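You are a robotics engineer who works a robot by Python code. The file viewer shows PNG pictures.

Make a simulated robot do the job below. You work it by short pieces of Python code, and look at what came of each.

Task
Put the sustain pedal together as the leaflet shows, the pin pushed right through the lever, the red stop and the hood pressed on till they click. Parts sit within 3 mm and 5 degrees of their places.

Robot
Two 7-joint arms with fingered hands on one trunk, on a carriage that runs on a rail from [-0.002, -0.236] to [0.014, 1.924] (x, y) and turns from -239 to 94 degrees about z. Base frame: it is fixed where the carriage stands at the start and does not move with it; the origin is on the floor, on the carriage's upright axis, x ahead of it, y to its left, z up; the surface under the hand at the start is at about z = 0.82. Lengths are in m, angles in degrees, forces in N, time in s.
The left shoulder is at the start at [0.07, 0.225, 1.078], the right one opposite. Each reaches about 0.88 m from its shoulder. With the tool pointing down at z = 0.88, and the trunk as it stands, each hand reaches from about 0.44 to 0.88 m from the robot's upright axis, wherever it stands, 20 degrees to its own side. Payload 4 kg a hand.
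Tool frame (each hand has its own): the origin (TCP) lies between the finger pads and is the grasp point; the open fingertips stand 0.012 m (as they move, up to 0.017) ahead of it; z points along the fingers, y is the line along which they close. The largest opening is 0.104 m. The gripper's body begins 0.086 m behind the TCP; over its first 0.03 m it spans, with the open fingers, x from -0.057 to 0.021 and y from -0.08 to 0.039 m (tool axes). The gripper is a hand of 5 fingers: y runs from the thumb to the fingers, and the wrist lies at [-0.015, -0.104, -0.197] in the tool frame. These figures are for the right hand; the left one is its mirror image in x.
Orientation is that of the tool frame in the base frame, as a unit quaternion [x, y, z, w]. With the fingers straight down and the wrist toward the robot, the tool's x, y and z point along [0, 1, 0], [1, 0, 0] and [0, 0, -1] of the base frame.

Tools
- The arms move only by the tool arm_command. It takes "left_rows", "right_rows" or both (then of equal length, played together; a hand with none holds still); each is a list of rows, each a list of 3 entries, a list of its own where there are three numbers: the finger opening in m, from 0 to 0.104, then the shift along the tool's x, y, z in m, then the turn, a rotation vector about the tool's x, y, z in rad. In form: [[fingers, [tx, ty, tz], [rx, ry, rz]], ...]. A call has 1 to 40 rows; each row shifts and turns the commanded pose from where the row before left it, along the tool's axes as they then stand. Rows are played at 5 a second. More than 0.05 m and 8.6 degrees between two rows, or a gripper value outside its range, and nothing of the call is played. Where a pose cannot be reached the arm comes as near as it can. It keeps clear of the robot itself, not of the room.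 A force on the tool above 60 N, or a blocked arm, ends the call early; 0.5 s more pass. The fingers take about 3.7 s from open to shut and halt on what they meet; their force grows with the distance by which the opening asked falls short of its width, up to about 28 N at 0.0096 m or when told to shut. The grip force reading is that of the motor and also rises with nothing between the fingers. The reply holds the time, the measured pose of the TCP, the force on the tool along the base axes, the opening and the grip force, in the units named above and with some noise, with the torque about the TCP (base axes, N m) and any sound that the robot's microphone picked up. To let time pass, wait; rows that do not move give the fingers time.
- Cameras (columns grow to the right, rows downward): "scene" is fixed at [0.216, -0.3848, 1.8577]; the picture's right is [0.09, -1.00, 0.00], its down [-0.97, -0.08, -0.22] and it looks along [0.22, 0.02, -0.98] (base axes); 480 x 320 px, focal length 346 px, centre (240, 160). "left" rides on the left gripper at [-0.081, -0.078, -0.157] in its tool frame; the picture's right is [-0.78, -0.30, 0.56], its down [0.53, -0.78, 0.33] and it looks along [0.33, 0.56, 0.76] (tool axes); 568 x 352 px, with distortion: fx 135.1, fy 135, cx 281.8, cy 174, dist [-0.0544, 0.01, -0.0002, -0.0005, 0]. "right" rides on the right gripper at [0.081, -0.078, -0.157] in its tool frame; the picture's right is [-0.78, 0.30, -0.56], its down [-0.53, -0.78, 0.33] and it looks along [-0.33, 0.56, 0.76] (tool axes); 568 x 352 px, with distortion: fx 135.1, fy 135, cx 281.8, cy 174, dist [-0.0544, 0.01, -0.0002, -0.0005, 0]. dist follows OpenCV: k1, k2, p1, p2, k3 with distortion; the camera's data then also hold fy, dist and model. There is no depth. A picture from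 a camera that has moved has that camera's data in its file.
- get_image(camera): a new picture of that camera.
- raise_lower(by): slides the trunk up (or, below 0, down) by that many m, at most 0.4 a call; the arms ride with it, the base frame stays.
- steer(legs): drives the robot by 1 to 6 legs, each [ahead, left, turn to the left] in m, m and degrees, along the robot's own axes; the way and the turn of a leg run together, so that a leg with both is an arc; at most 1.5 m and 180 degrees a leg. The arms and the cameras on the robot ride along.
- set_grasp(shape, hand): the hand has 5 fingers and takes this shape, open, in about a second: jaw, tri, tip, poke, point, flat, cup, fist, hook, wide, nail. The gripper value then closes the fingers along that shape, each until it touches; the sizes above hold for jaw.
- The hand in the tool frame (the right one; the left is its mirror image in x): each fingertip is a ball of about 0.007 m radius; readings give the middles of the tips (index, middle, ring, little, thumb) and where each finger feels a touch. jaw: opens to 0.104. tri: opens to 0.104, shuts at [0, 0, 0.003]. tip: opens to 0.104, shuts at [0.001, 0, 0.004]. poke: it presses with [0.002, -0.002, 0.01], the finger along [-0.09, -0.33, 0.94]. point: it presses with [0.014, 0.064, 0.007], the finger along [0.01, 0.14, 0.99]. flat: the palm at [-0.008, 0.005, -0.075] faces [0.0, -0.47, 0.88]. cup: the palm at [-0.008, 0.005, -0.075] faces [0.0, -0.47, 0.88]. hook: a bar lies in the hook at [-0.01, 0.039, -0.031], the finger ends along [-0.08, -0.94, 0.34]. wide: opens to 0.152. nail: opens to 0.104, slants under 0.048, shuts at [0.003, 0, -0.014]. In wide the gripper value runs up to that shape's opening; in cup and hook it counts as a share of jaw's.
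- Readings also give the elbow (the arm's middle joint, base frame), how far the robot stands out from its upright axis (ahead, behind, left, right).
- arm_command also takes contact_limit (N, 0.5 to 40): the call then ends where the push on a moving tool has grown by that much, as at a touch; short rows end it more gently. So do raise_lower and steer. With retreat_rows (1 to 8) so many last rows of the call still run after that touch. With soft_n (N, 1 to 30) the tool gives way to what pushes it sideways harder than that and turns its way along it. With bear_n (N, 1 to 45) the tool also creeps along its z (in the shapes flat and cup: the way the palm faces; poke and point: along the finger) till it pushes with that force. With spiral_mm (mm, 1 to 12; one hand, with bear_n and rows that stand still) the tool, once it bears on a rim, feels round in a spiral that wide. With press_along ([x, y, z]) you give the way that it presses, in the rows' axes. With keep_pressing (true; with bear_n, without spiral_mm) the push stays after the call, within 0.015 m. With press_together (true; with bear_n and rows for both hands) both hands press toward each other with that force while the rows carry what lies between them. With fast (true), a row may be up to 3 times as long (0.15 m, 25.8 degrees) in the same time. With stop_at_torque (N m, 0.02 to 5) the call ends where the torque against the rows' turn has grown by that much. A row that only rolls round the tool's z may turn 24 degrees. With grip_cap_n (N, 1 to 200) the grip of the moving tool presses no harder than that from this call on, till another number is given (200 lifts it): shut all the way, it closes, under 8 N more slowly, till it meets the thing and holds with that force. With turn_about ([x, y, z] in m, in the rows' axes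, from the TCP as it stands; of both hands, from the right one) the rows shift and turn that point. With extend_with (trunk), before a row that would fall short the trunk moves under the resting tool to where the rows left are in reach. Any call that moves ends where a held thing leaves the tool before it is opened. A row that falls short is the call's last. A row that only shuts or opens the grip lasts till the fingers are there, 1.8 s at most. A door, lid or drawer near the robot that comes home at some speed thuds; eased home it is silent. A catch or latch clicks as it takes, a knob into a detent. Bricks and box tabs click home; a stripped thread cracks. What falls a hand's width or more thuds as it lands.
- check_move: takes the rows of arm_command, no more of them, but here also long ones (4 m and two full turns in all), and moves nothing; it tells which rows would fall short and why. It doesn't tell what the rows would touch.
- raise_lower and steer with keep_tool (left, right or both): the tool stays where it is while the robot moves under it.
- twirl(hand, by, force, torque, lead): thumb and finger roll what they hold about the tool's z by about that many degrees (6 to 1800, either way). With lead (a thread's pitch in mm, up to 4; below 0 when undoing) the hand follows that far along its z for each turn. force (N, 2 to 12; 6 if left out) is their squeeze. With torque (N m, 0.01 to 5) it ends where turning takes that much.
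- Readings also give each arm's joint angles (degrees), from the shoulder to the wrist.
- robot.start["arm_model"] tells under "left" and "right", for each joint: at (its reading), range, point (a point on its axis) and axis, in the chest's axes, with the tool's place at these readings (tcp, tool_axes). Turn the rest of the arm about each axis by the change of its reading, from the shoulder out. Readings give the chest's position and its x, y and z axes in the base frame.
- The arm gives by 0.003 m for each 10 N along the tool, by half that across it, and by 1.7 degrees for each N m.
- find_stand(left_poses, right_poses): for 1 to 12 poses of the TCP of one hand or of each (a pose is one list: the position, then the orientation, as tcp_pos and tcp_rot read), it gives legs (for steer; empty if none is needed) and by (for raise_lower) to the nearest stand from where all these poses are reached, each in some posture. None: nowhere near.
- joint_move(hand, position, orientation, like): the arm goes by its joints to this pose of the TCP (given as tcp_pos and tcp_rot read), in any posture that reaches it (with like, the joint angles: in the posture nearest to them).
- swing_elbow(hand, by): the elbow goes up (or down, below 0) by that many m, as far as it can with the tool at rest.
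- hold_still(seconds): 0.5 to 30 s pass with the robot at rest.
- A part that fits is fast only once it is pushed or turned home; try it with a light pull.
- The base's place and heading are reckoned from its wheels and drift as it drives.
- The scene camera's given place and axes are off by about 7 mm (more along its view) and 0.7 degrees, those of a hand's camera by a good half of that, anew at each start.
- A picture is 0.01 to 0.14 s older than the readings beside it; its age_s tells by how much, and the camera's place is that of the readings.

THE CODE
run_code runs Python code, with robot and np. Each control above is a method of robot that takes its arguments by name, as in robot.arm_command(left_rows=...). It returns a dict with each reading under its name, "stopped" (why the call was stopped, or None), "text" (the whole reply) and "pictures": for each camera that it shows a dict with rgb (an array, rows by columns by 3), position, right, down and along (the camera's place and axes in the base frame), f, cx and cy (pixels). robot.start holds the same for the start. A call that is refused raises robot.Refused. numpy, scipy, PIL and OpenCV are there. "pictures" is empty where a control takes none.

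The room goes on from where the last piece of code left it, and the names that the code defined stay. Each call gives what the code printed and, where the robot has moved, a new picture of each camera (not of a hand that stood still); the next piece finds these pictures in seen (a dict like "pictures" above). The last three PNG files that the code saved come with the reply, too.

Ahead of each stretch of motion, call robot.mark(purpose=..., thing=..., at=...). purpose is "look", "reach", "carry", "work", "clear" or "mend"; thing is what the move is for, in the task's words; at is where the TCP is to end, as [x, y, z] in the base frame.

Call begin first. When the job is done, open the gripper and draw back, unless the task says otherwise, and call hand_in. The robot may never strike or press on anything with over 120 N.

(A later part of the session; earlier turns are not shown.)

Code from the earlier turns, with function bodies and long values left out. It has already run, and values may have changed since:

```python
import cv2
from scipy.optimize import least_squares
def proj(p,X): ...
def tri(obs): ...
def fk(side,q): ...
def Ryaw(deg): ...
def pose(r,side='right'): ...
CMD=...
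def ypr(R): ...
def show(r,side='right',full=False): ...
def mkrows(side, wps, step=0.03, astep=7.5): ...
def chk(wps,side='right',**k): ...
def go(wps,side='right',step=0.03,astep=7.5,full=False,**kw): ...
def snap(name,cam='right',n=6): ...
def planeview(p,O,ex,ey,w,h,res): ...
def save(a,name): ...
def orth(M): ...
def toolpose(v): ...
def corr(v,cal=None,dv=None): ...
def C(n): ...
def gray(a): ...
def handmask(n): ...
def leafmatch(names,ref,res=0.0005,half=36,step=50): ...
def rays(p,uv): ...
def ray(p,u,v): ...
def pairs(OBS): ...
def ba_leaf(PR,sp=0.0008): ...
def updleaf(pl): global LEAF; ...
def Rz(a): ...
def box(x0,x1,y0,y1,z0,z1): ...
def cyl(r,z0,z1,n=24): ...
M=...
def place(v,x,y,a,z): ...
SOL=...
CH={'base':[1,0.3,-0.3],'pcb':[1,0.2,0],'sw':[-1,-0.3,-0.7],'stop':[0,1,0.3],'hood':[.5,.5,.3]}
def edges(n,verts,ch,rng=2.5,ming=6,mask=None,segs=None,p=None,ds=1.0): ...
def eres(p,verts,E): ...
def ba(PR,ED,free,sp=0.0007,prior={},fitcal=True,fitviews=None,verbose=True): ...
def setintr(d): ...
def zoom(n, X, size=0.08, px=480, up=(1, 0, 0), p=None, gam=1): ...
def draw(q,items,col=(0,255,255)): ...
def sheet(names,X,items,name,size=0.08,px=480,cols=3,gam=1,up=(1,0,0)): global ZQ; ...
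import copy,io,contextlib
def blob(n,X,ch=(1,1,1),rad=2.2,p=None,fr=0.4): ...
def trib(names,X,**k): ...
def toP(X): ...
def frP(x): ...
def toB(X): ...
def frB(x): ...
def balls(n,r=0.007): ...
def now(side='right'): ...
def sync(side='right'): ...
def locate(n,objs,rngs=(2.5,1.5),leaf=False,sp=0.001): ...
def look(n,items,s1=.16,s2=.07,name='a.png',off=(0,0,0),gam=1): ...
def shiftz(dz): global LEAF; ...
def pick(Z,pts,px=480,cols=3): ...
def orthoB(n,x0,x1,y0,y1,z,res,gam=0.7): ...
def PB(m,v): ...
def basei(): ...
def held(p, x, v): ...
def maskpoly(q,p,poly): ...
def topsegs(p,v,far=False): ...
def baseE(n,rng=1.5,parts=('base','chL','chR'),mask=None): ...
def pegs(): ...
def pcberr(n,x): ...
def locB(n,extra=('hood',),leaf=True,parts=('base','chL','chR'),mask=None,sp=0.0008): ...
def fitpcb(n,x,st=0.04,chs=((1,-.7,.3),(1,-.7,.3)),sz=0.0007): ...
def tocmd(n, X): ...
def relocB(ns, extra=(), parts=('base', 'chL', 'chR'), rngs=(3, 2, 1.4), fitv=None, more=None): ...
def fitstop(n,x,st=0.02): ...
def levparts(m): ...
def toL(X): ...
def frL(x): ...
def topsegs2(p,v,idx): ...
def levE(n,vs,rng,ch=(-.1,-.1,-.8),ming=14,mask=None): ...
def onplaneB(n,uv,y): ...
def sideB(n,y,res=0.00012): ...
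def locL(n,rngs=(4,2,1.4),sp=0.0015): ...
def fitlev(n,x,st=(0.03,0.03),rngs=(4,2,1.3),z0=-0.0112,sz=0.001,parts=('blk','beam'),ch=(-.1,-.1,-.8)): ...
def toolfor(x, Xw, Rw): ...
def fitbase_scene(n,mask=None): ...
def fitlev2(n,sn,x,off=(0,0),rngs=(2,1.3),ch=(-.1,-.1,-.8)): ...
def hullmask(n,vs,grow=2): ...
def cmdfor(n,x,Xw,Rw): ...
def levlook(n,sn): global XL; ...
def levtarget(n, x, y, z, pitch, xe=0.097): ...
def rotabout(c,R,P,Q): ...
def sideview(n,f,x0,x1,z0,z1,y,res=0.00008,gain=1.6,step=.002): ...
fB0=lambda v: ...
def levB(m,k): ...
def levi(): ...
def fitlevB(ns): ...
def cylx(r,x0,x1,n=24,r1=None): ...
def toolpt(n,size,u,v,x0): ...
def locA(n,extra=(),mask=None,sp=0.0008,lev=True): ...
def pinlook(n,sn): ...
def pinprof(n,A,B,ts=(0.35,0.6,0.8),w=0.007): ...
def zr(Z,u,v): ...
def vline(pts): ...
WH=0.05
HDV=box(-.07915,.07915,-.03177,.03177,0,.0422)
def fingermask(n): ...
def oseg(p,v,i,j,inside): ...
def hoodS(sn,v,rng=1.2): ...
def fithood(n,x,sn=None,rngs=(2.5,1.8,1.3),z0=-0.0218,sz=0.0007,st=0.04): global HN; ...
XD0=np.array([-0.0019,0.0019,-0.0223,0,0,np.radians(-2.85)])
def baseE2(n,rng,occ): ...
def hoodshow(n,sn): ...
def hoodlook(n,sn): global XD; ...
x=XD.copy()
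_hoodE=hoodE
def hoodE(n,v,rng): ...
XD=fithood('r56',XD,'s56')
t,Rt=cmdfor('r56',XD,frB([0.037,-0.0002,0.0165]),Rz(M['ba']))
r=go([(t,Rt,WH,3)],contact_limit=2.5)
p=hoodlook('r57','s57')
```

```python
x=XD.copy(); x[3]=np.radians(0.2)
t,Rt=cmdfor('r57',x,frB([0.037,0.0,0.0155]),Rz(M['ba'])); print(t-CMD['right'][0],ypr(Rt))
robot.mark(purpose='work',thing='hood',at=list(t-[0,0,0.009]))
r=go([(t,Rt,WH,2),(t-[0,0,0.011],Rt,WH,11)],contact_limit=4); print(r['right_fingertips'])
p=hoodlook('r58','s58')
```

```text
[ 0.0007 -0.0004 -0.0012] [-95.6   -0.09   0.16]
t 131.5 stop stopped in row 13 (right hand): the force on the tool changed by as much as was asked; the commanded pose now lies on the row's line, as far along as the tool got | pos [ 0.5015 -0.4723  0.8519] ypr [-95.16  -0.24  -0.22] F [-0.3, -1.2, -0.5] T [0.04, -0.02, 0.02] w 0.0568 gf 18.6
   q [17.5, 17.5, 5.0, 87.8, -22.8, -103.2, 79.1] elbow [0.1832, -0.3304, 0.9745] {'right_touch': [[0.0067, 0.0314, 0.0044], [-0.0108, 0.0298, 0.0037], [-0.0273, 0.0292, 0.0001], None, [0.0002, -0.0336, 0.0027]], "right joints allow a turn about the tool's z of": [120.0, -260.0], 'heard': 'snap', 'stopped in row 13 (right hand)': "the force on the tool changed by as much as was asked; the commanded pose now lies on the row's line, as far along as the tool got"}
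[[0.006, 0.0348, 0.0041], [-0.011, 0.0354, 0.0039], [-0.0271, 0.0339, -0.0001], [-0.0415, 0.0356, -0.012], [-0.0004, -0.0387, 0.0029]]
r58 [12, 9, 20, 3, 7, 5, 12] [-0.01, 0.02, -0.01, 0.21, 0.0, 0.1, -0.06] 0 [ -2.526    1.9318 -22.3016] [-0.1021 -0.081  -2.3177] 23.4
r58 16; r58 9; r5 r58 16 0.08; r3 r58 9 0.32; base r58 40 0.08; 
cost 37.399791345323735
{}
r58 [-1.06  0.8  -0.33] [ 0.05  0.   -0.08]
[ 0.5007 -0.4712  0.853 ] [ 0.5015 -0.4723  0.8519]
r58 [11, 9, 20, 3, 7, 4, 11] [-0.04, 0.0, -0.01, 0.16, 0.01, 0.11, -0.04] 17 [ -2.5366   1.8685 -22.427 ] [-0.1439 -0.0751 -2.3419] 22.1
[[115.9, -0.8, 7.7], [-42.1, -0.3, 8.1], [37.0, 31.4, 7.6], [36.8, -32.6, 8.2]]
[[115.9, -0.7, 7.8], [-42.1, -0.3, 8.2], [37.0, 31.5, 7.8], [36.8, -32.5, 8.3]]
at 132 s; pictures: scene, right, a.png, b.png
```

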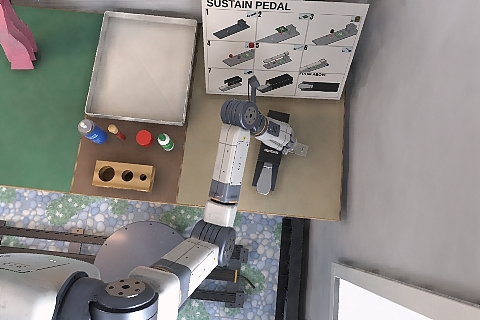

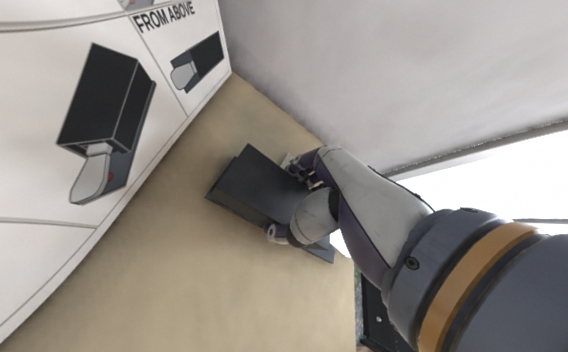

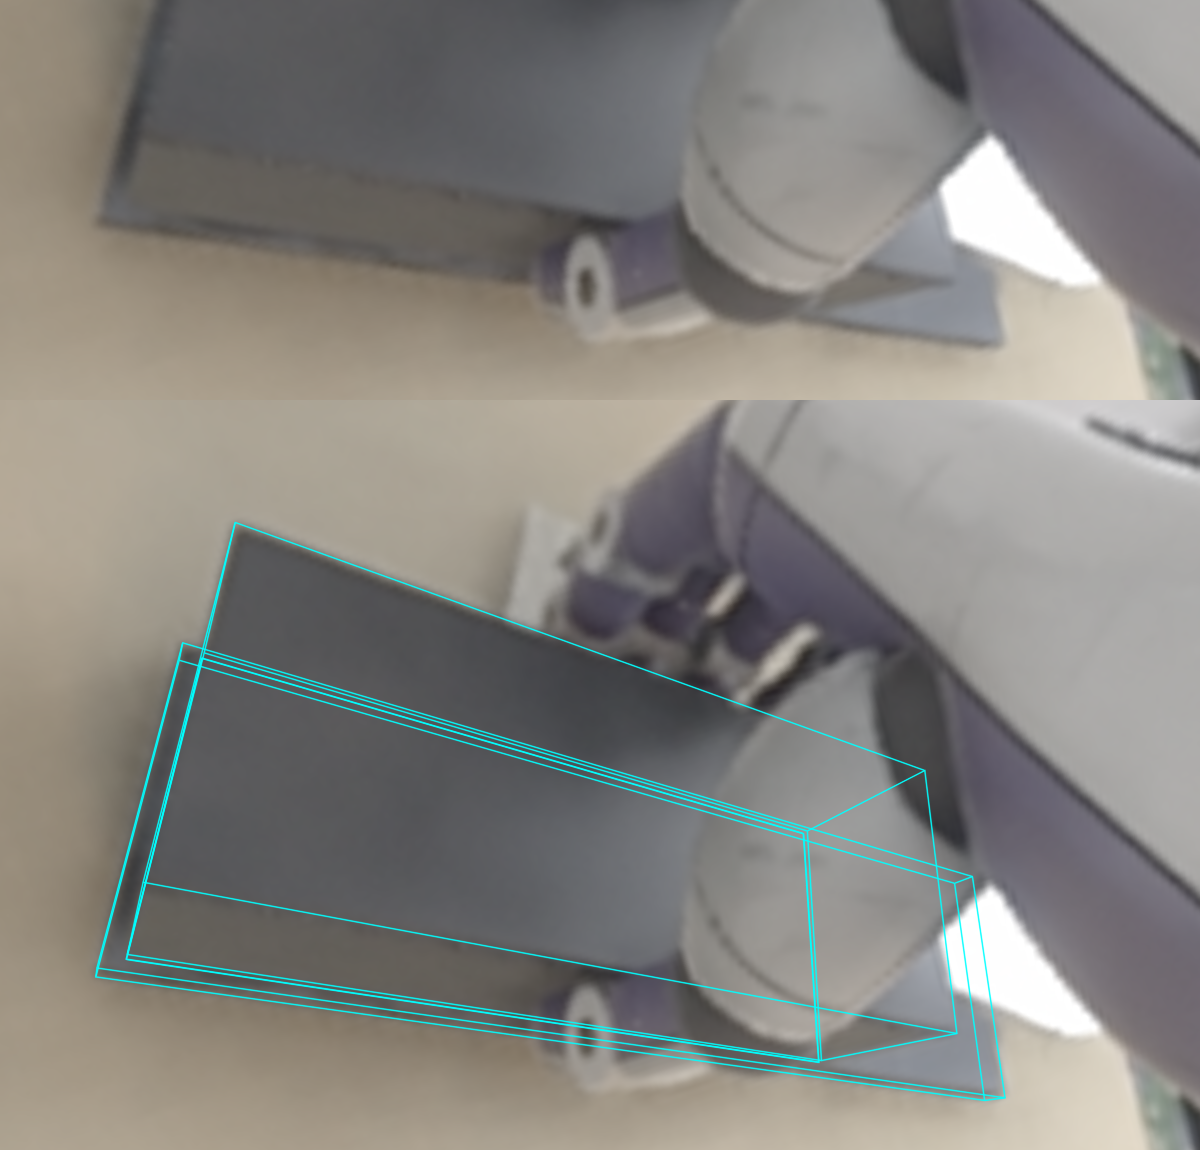

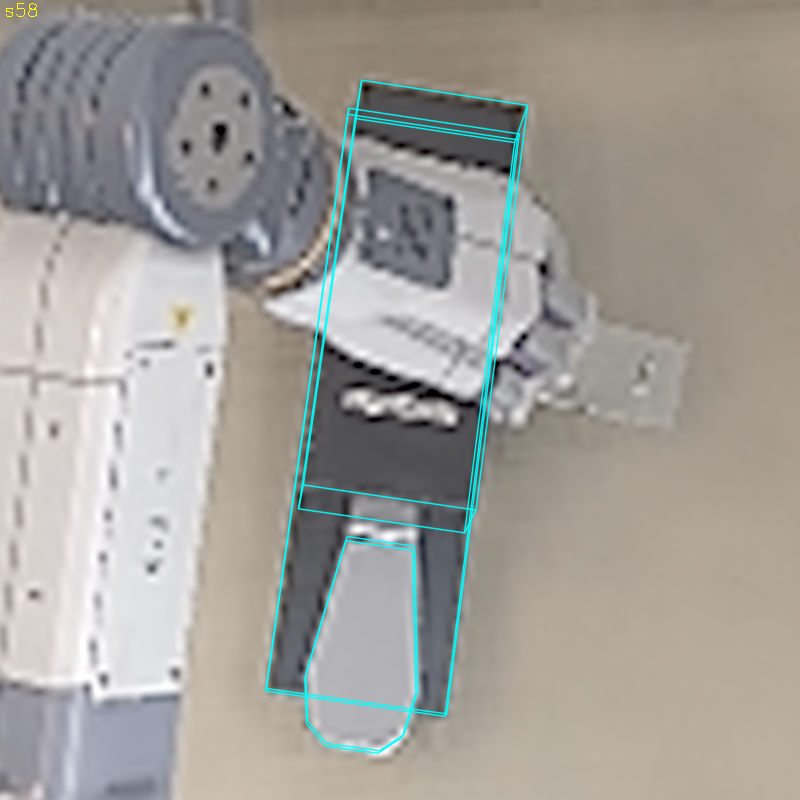

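```python
c=CMD['right'][0].copy()
r=go([(c-[0,0,0.003],None,WH,2),(None,None,WH,2)])
r=go([(c+[0,0,0.0022],None,WH,3),(None,None,WH,3)])
p=hoodlook('r59','s59')
```

```text
t 132.4 stop None | pos [ 0.5012 -0.4722  0.8515] ypr [-95.16  -0.35  -0.21] F [-0.6, -0.3, 4.4] T [0.01, -0.01, 0.13] w 0.0558 gf 17.0
   q [17.4, 17.5, 5.0, 87.7, -22.8, -102.9, 79.1] elbow [0.1832, -0.3304, 0.9745] {'left_mean force': [0.0, -0.18, -0.11], 'right_mean force': [-1.05, -0.8, 3.22], 'right_touch': [[0.006, 0.0311, 0.004], [-0.0105, 0.0294, 0.0034], [-0.0271, 0.0289, 0.0004], [-0.0426, 0.0285, -0.0114], [-0.0007, -0.0339, 0.0026]], "right joints allow a turn about the tool's z of": [120.0, -260.0]}
t 133.7 stop None | pos [ 0.5013 -0.4721  0.8521] ypr [-95.16  -0.23  -0.1 ] F [-1.3, 1.0, -4.7] T [-0.01, -0.02, 0.06] w 0.056 gf 17.0
   q [17.4, 17.5, 5.0, 88.0, -22.8, -103.2, 78.9] elbow [0.1832, -0.3304, 0.9745] {'left_mean force': [-0.1, 0.01, 0.04], 'right_mean force': [-0.9, -0.66, -2.9], 'right_touch': [[0.0062, 0.0312, 0.0038], [-0.0111, 0.0303, 0.0041], [-0.0268, 0.0293, -0.0005], [-0.0422, 0.0294, -0.0125], [-0.0002, -0.0342, 0.0029]], "right joints allow a turn about the tool's z of": [120.0, -260.0]}
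r59 [12, 9, 19, 3, 7, 4, 11] [-0.05, 0.01, 0.01, 0.14, 0.1, 0.14, -0.05] 0 [ -2.1633   1.717  -22.9194] [-0.1507 -0.2726 -2.4925] 13.3
r59 16; r59 9; r5 r59 16 0.07; r3 r59 9 0.31; base r59 30 0.09; 
cost 36.590334666246655
{}
r59 [-1.16  0.76 -0.26] [ 0.06 -0.03 -0.06]
[ 0.5004 -0.471   0.8533] [ 0.5015 -0.4723  0.8541]
r59 [12, 9, 19, 3, 7, 4, 11] [-0.06, 0.0, 0.01, 0.12, 0.09, 0.13, -0.05] 17 [ -2.1836   1.6958 -22.9491] [-0.1624 -0.2457 -2.5079] 15.2
[[115.9, -0.9, 7.6], [-42.1, -0.4, 7.6], [37.0, 31.3, 7.4], [36.8, -32.7, 7.9]]
[[116.0, -0.9, 7.7], [-42.0, -0.4, 7.6], [37.1, 31.4, 7.4], [36.9, -32.6, 7.9]]
at 134 s; pictures: scene, a.png, b.png
```

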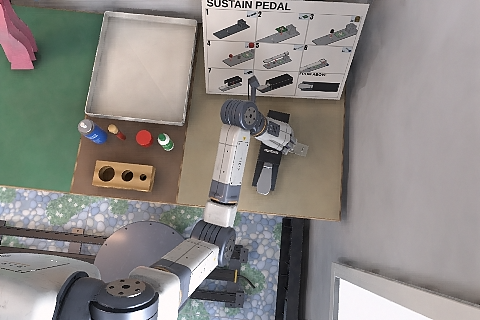

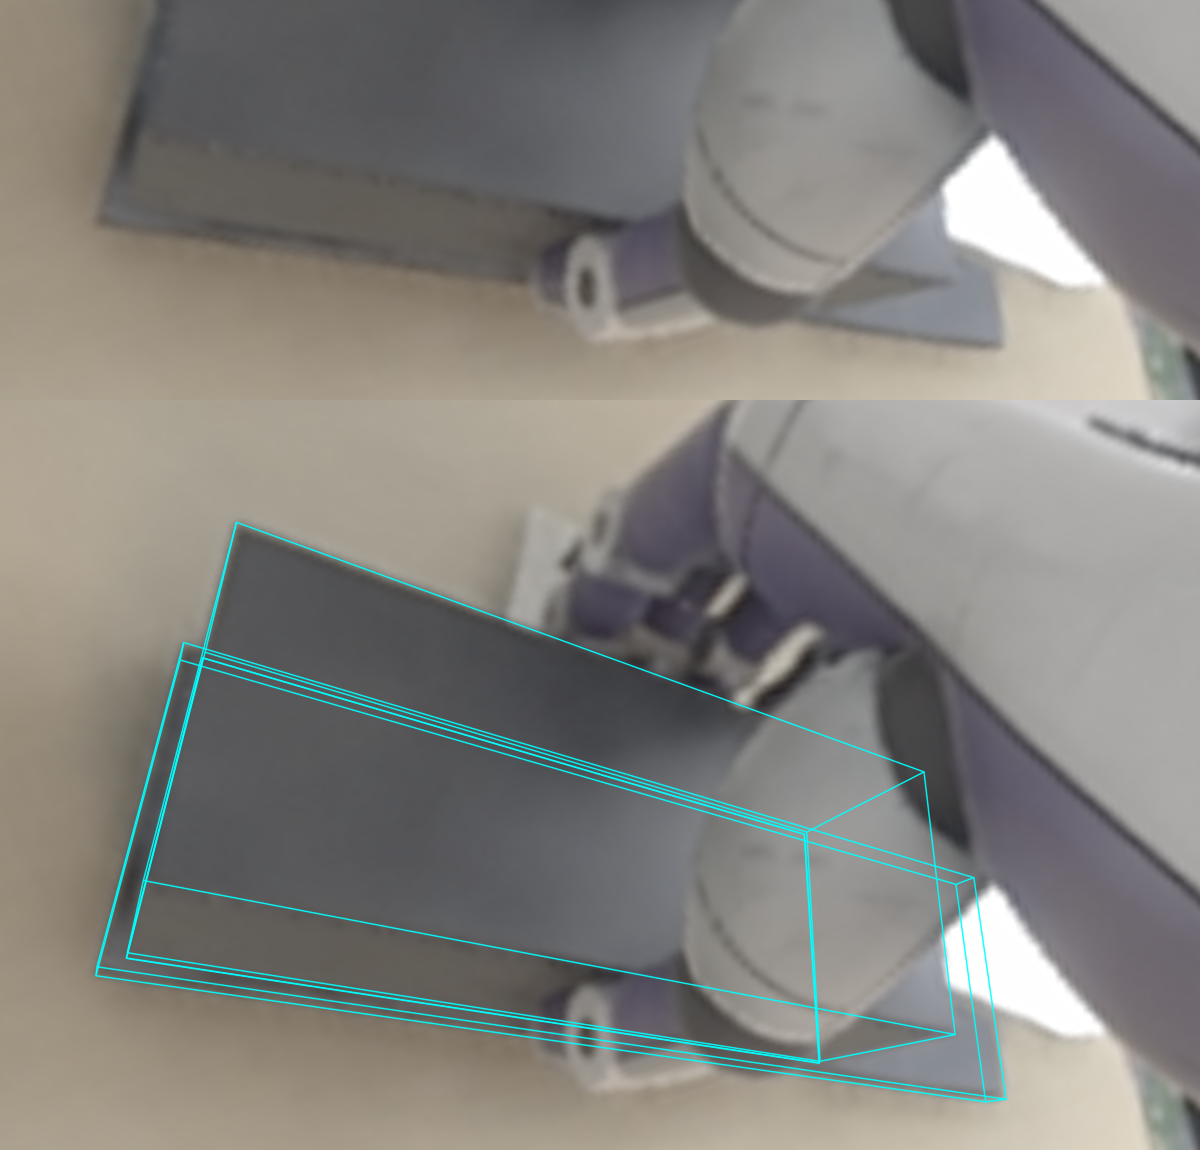

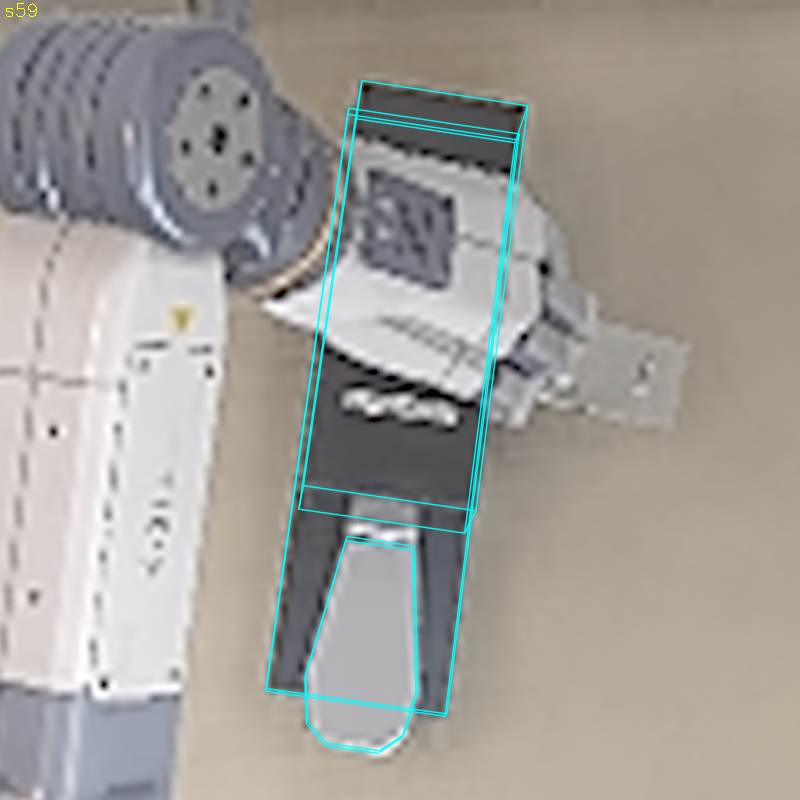

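```python
print(CMD['right'], c, WH)
import inspect
R0=CMD['right'][1]
wps=[(c,None,WH,1),(None,None,0.085,1),(np.array([c[0],c[1],0.905]),None,0.085),(np.array([0.44,-0.49,0.95]),Ryaw(-60),0.085),(np.array([0.38,-0.50,0.98]),Ryaw(-35),0.085)]
try:
    print(chk(wps))
except Exception as e: print('ERR',e)
```

```text
[array([ 0.5015, -0.4723,  0.8541]), array([[ 0.9952, -0.0975,  0.0026],
       [-0.0975, -0.9952, -0.0019],
       [ 0.0028,  0.0016, -1.    ]]), 0.05] [ 0.5015 -0.4723  0.8519] 0.05
13 every row is in reach
right fingertips at the last pose, as now bent (base frame): [[0.412, -0.515, 0.977], [0.403, -0.529, 0.977], [0.394, -0.542, 0.981], [0.384, -0.553, 0.993], [0.348, -0.477, 0.978]]
None
at 134 s; pictures: scene
```

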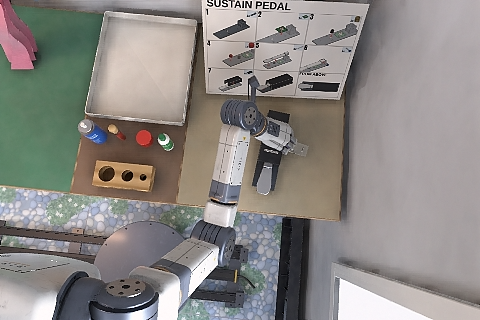

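```python
END=np.array([0.40,-0.345,0.99])
wps=[(c,None,WH,1),(None,None,0.085,1),(np.array([c[0],c[1],0.905]),None,0.085),(np.array([0.46,-0.42,0.955]),Ryaw(-65),0.085),(END,Ryaw(-35),0.085)]
rows,end=mkrows('right',wps,0.03,7.5)
rc=robot.check_move(right_rows=rows)
print(rc['text'])
for r_ in rows: print(np.round(r_[0],3),np.round(r_[1],4),np.round(r_[2],3))
if 'every row is in reach' in rc['text']:
    robot.mark(purpose='clear',thing='hood',at=[float(v) for v in END])
    r=go(wps)
    print(r['text'])
```

```text
every row is in reach
right fingertips at the last pose, as now bent (base frame): [[0.431, -0.359, 0.987], [0.422, -0.373, 0.987], [0.413, -0.387, 0.991], [0.403, -0.398, 1.003], [0.367, -0.322, 0.988]]
0.05 [-0.     -0.      0.0022] [0. 0. 0.]
0.085 [0. 0. 0.] [0. 0. 0.]
0.085 [ 0.0001  0.     -0.0265] [0. 0. 0.]
0.085 [ 0.0001  0.     -0.0265] [0. 0. 0.]
0.085 [-0.0093 -0.0096 -0.01  ] [ 0.    -0.    -0.107]
0.085 [-0.0082 -0.0105 -0.01  ] [ 0.    -0.    -0.107]
0.085 [-0.007  -0.0113 -0.01  ] [ 0.    -0.    -0.107]
0.085 [-0.0058 -0.012  -0.01  ] [ 0.    -0.    -0.107]
0.085 [-0.0045 -0.0126 -0.01  ] [ 0.    -0.    -0.107]
0.085 [-0.0045 -0.0187 -0.007 ] [ 0.     0.    -0.105]
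0.085 [-0.0026 -0.019  -0.007 ] [ 0.     0.    -0.105]
0.085 [-0.0006 -0.0192 -0.007 ] [ 0.     0.    -0.105]
0.085 [ 0.0015 -0.0192 -0.007 ] [ 0.     0.    -0.105]
0.085 [ 0.0034 -0.0189 -0.007 ] [ 0.     0.    -0.105]
t 137.5 stop None | pos [ 0.3985 -0.3459  0.9914] ypr [-34.72  -0.05  -0.15] F [-0.1, 0.5, 0.7] T [0.01, -0.01, 0.04] w 0.087 gf 0.0
   q [-1.9, 27.2, 6.7, 140.4, 6.9, -109.3, 40.2] elbow [0.0786, -0.3828, 0.977] {"right joints allow a turn about the tool's z of": [10.0, -260.0]}
time: 137.5
left_tcp_pos: [0.6236, -0.022, 1.344]
left_tcp_rot: [0.708, 0.706, 0.0, 0.0]
left_force: [0.5, 0.8, 0.4]
left_ft_torque: [0.01, 0.05, 0.01]
left_width: 0.1036
left_finger_force: 0.0
left_shape: jaw
left_fingertips: [[-0.0056, 0.0586, 0.0027], [0.011, 0.0593, 0.004], [0.0279, 0.0598, -0.0001], [0.0424, 0.0567, -0.0197], [-0.0005, -0.0588, 0.0029]]
left_joint angles: [93.8, -3.6, -40.7, 67.6, 34.5, -113.6, 43.0]
left_elbow: [0.4068, 0.1896, 1.3141]
right_tcp_pos: [0.3985, -0.3459, 0.9914]
right_tcp_rot: [0.886, 0.464, -0.001, 0.001]
right_force: [-0.1, 0.5, 0.7]
right_ft_torque: [0.01, -0.01, 0.04]
right_width: 0.087
right_finger_force: 0.0
right_shape: jaw
right_fingertips: [[0.0067, 0.0494, 0.0048], [-0.0111, 0.0486, 0.0037], [-0.028, 0.0498, 0.0], [-0.0431, 0.05, -0.0156], [-0.0004, -0.0506, 0.0028]]
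right_joint angles: [-1.9, 27.2, 6.7, 140.4, 6.9, -109.3, 40.2]
right_elbow: [0.0786, -0.3828, 0.977]
right joints allow a turn about the tool's z of: [10.0, -260.0]
trunk travel left (down, up): [-0.773, 0.167]
robot x, y, heading: [0.0001, -0.0001, 0.1]
stands out: [0.7, 0.228, 2.145, 0.457]
chest position: [-0.0008, 0.0007, 1.2771]
chest axes: [[1.0, 0.0, 0.0004], [0.0, 1.0, 0.0], [-0.0004, 0.0, 1.0]]
at 138 s; pictures: scene, right
```

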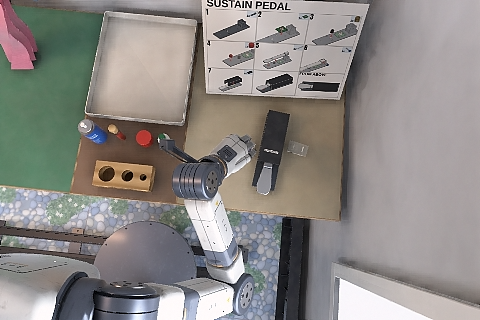

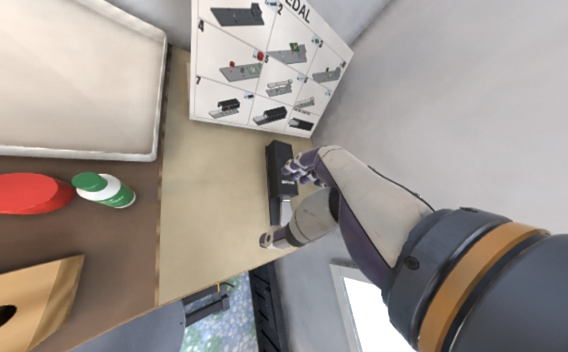

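```python
from PIL import Image
ims=[robot.get_image(camera='scene')['pictures']['scene']['rgb'].astype(float) for _ in range(6)]
S=np.mean(ims,0).astype(np.uint8)
ims=[robot.get_image(camera='right')['pictures']['right']['rgb'].astype(float) for _ in range(6)]
Rr=np.mean(ims,0).astype(np.uint8)
a=Image.fromarray(S[60:220,200:360]).resize((960,960),Image.LANCZOS); a.save('final_scene.png')
b=Image.fromarray(Rr[90:260,200:350]).resize((900,1020),Image.LANCZOS); b.save('final_right.png')
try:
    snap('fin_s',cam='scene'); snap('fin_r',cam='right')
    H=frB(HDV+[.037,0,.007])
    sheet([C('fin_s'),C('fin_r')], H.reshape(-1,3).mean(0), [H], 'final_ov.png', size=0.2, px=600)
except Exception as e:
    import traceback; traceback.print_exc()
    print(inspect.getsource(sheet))
```

```text
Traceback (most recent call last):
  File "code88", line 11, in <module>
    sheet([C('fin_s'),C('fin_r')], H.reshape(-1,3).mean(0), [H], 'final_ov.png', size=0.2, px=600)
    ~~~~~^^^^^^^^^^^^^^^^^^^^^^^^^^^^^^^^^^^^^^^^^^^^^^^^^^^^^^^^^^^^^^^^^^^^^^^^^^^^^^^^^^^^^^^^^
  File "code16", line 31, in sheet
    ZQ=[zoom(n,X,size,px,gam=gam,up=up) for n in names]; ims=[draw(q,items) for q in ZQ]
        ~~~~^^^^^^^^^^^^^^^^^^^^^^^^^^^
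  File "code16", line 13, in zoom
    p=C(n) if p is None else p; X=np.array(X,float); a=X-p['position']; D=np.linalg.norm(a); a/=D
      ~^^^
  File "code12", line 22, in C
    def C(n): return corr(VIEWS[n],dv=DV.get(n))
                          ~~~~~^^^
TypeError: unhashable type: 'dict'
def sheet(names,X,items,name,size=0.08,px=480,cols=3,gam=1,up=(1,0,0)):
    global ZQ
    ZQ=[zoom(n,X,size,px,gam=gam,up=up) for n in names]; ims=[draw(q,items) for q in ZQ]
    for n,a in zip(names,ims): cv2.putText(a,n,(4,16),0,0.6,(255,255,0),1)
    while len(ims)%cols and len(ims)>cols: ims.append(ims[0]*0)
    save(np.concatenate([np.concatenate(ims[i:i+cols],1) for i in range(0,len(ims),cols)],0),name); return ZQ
at 138 s; pictures: final_scene.png, final_right.png
```

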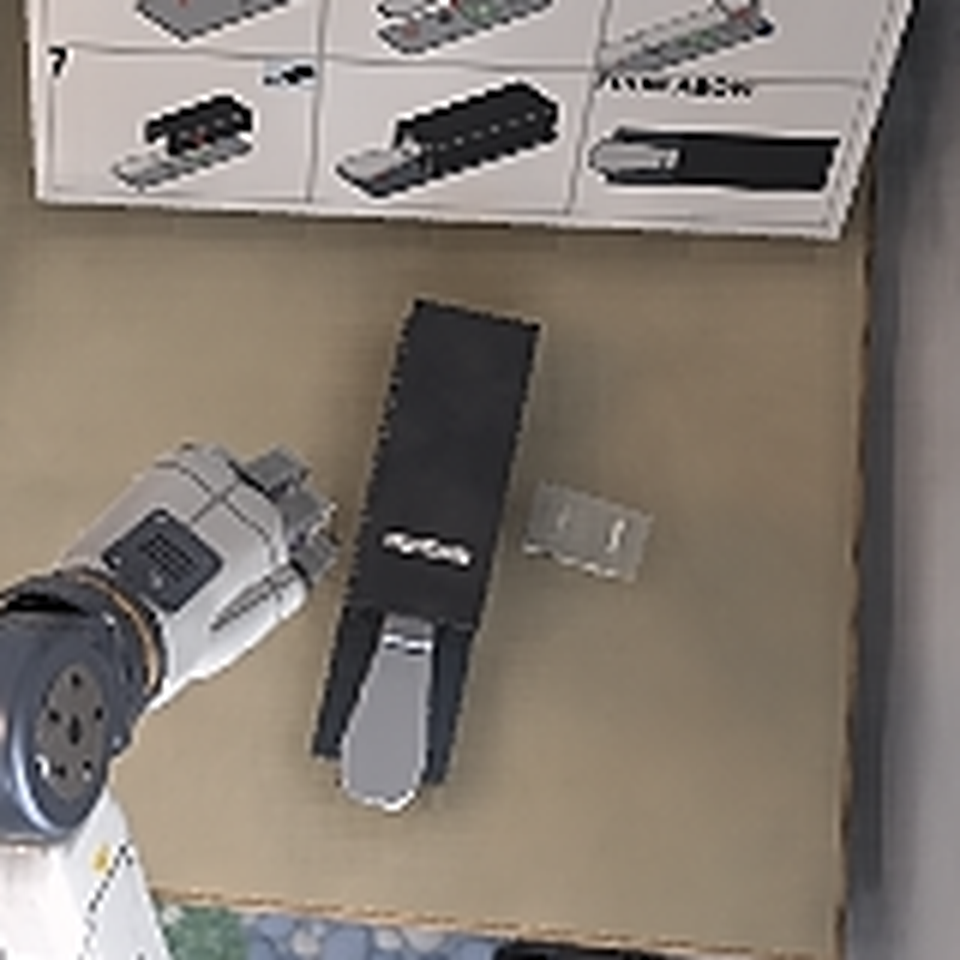

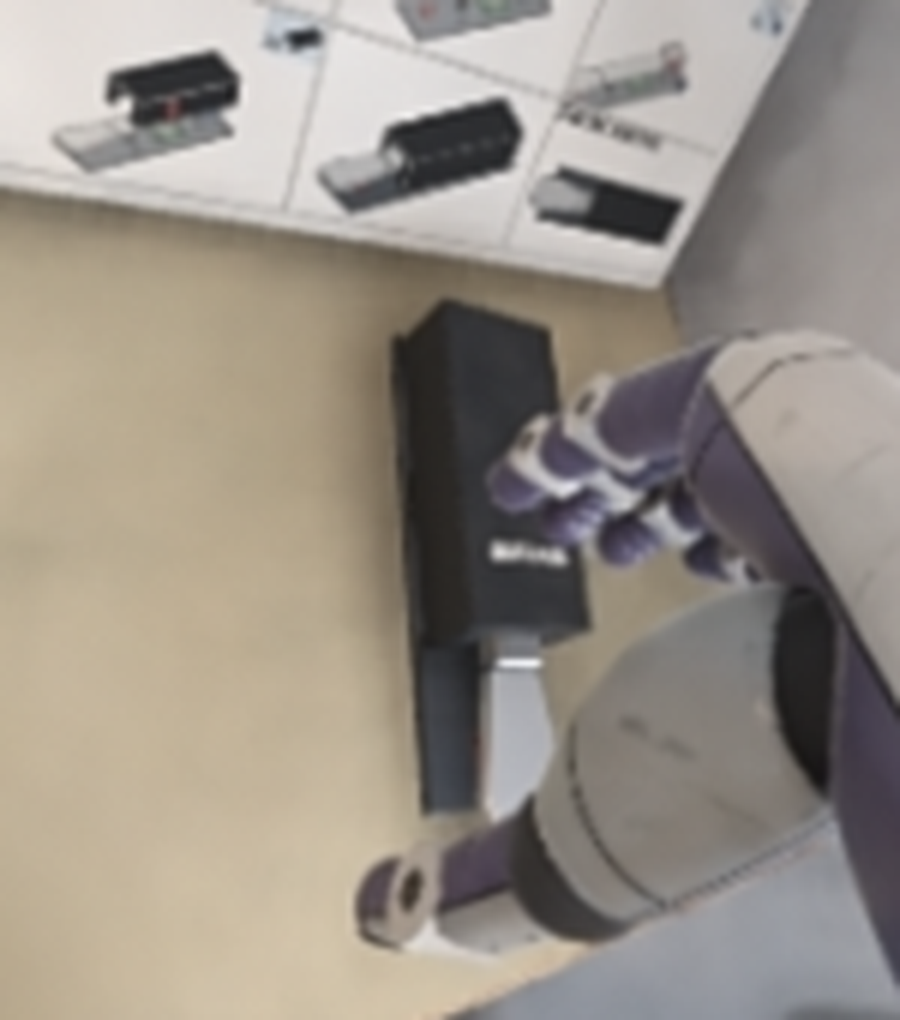

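```python
print(np.shape(HDV), np.shape(SOL['base'](M)))
H=frB(HDV+[.037,0,.007])
try:
    sheet(['fin_s','fin_r'], frB(np.array([[0,0,0.02]]))[0], [H,SOL['base'](M)], 'final_ov.png', size=0.28, px=800, gam=0.7)
except Exception as e:
    import traceback; traceback.print_exc()
```

```text
(8, 3) (8, 3)
at 138 s; pictures: final_ov.png
```

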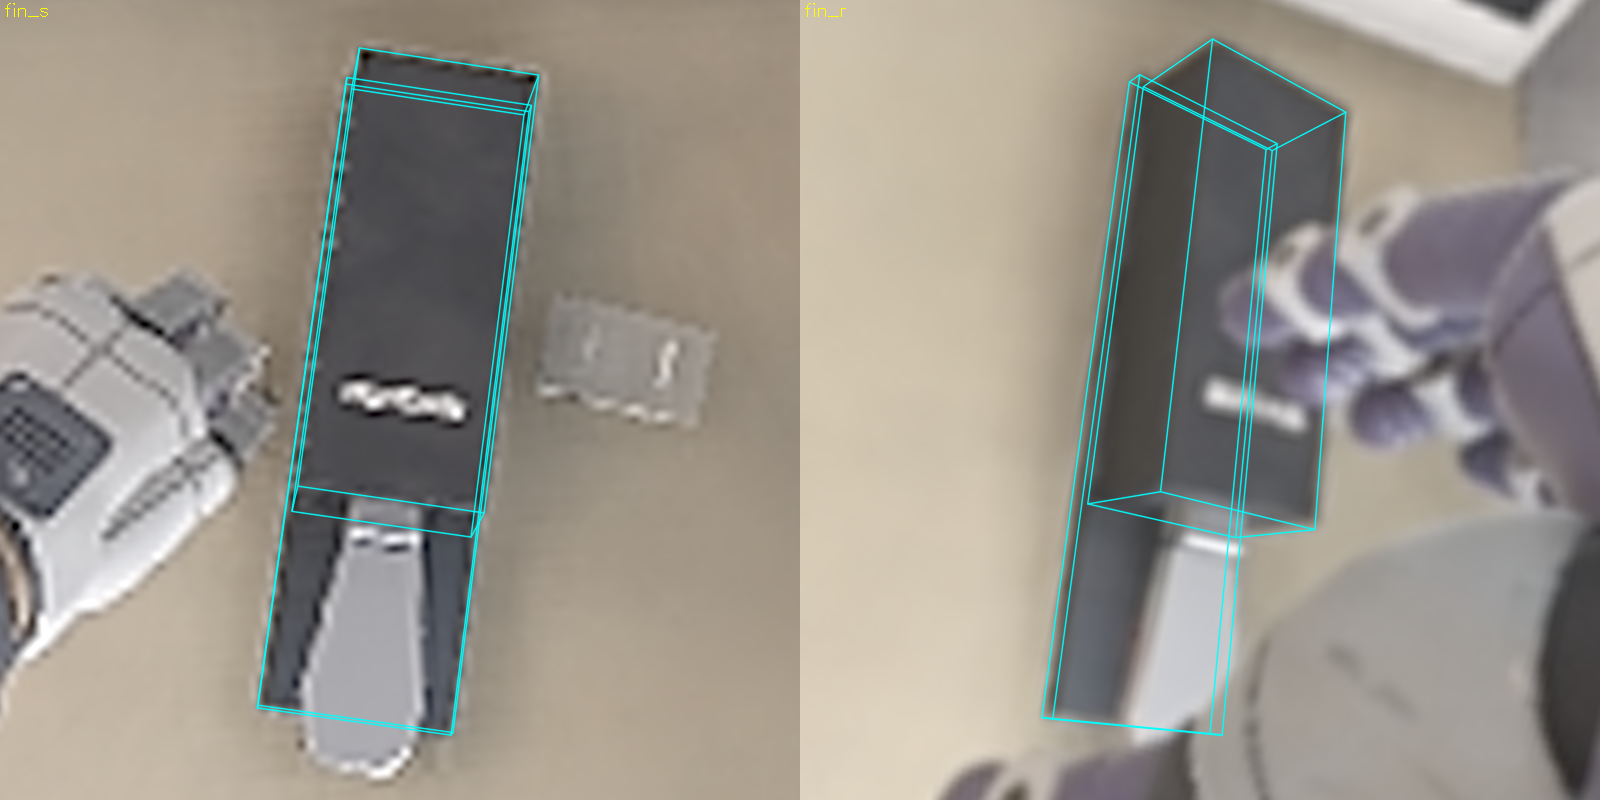

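Request:
hand_in()

```text
Handed in.
```

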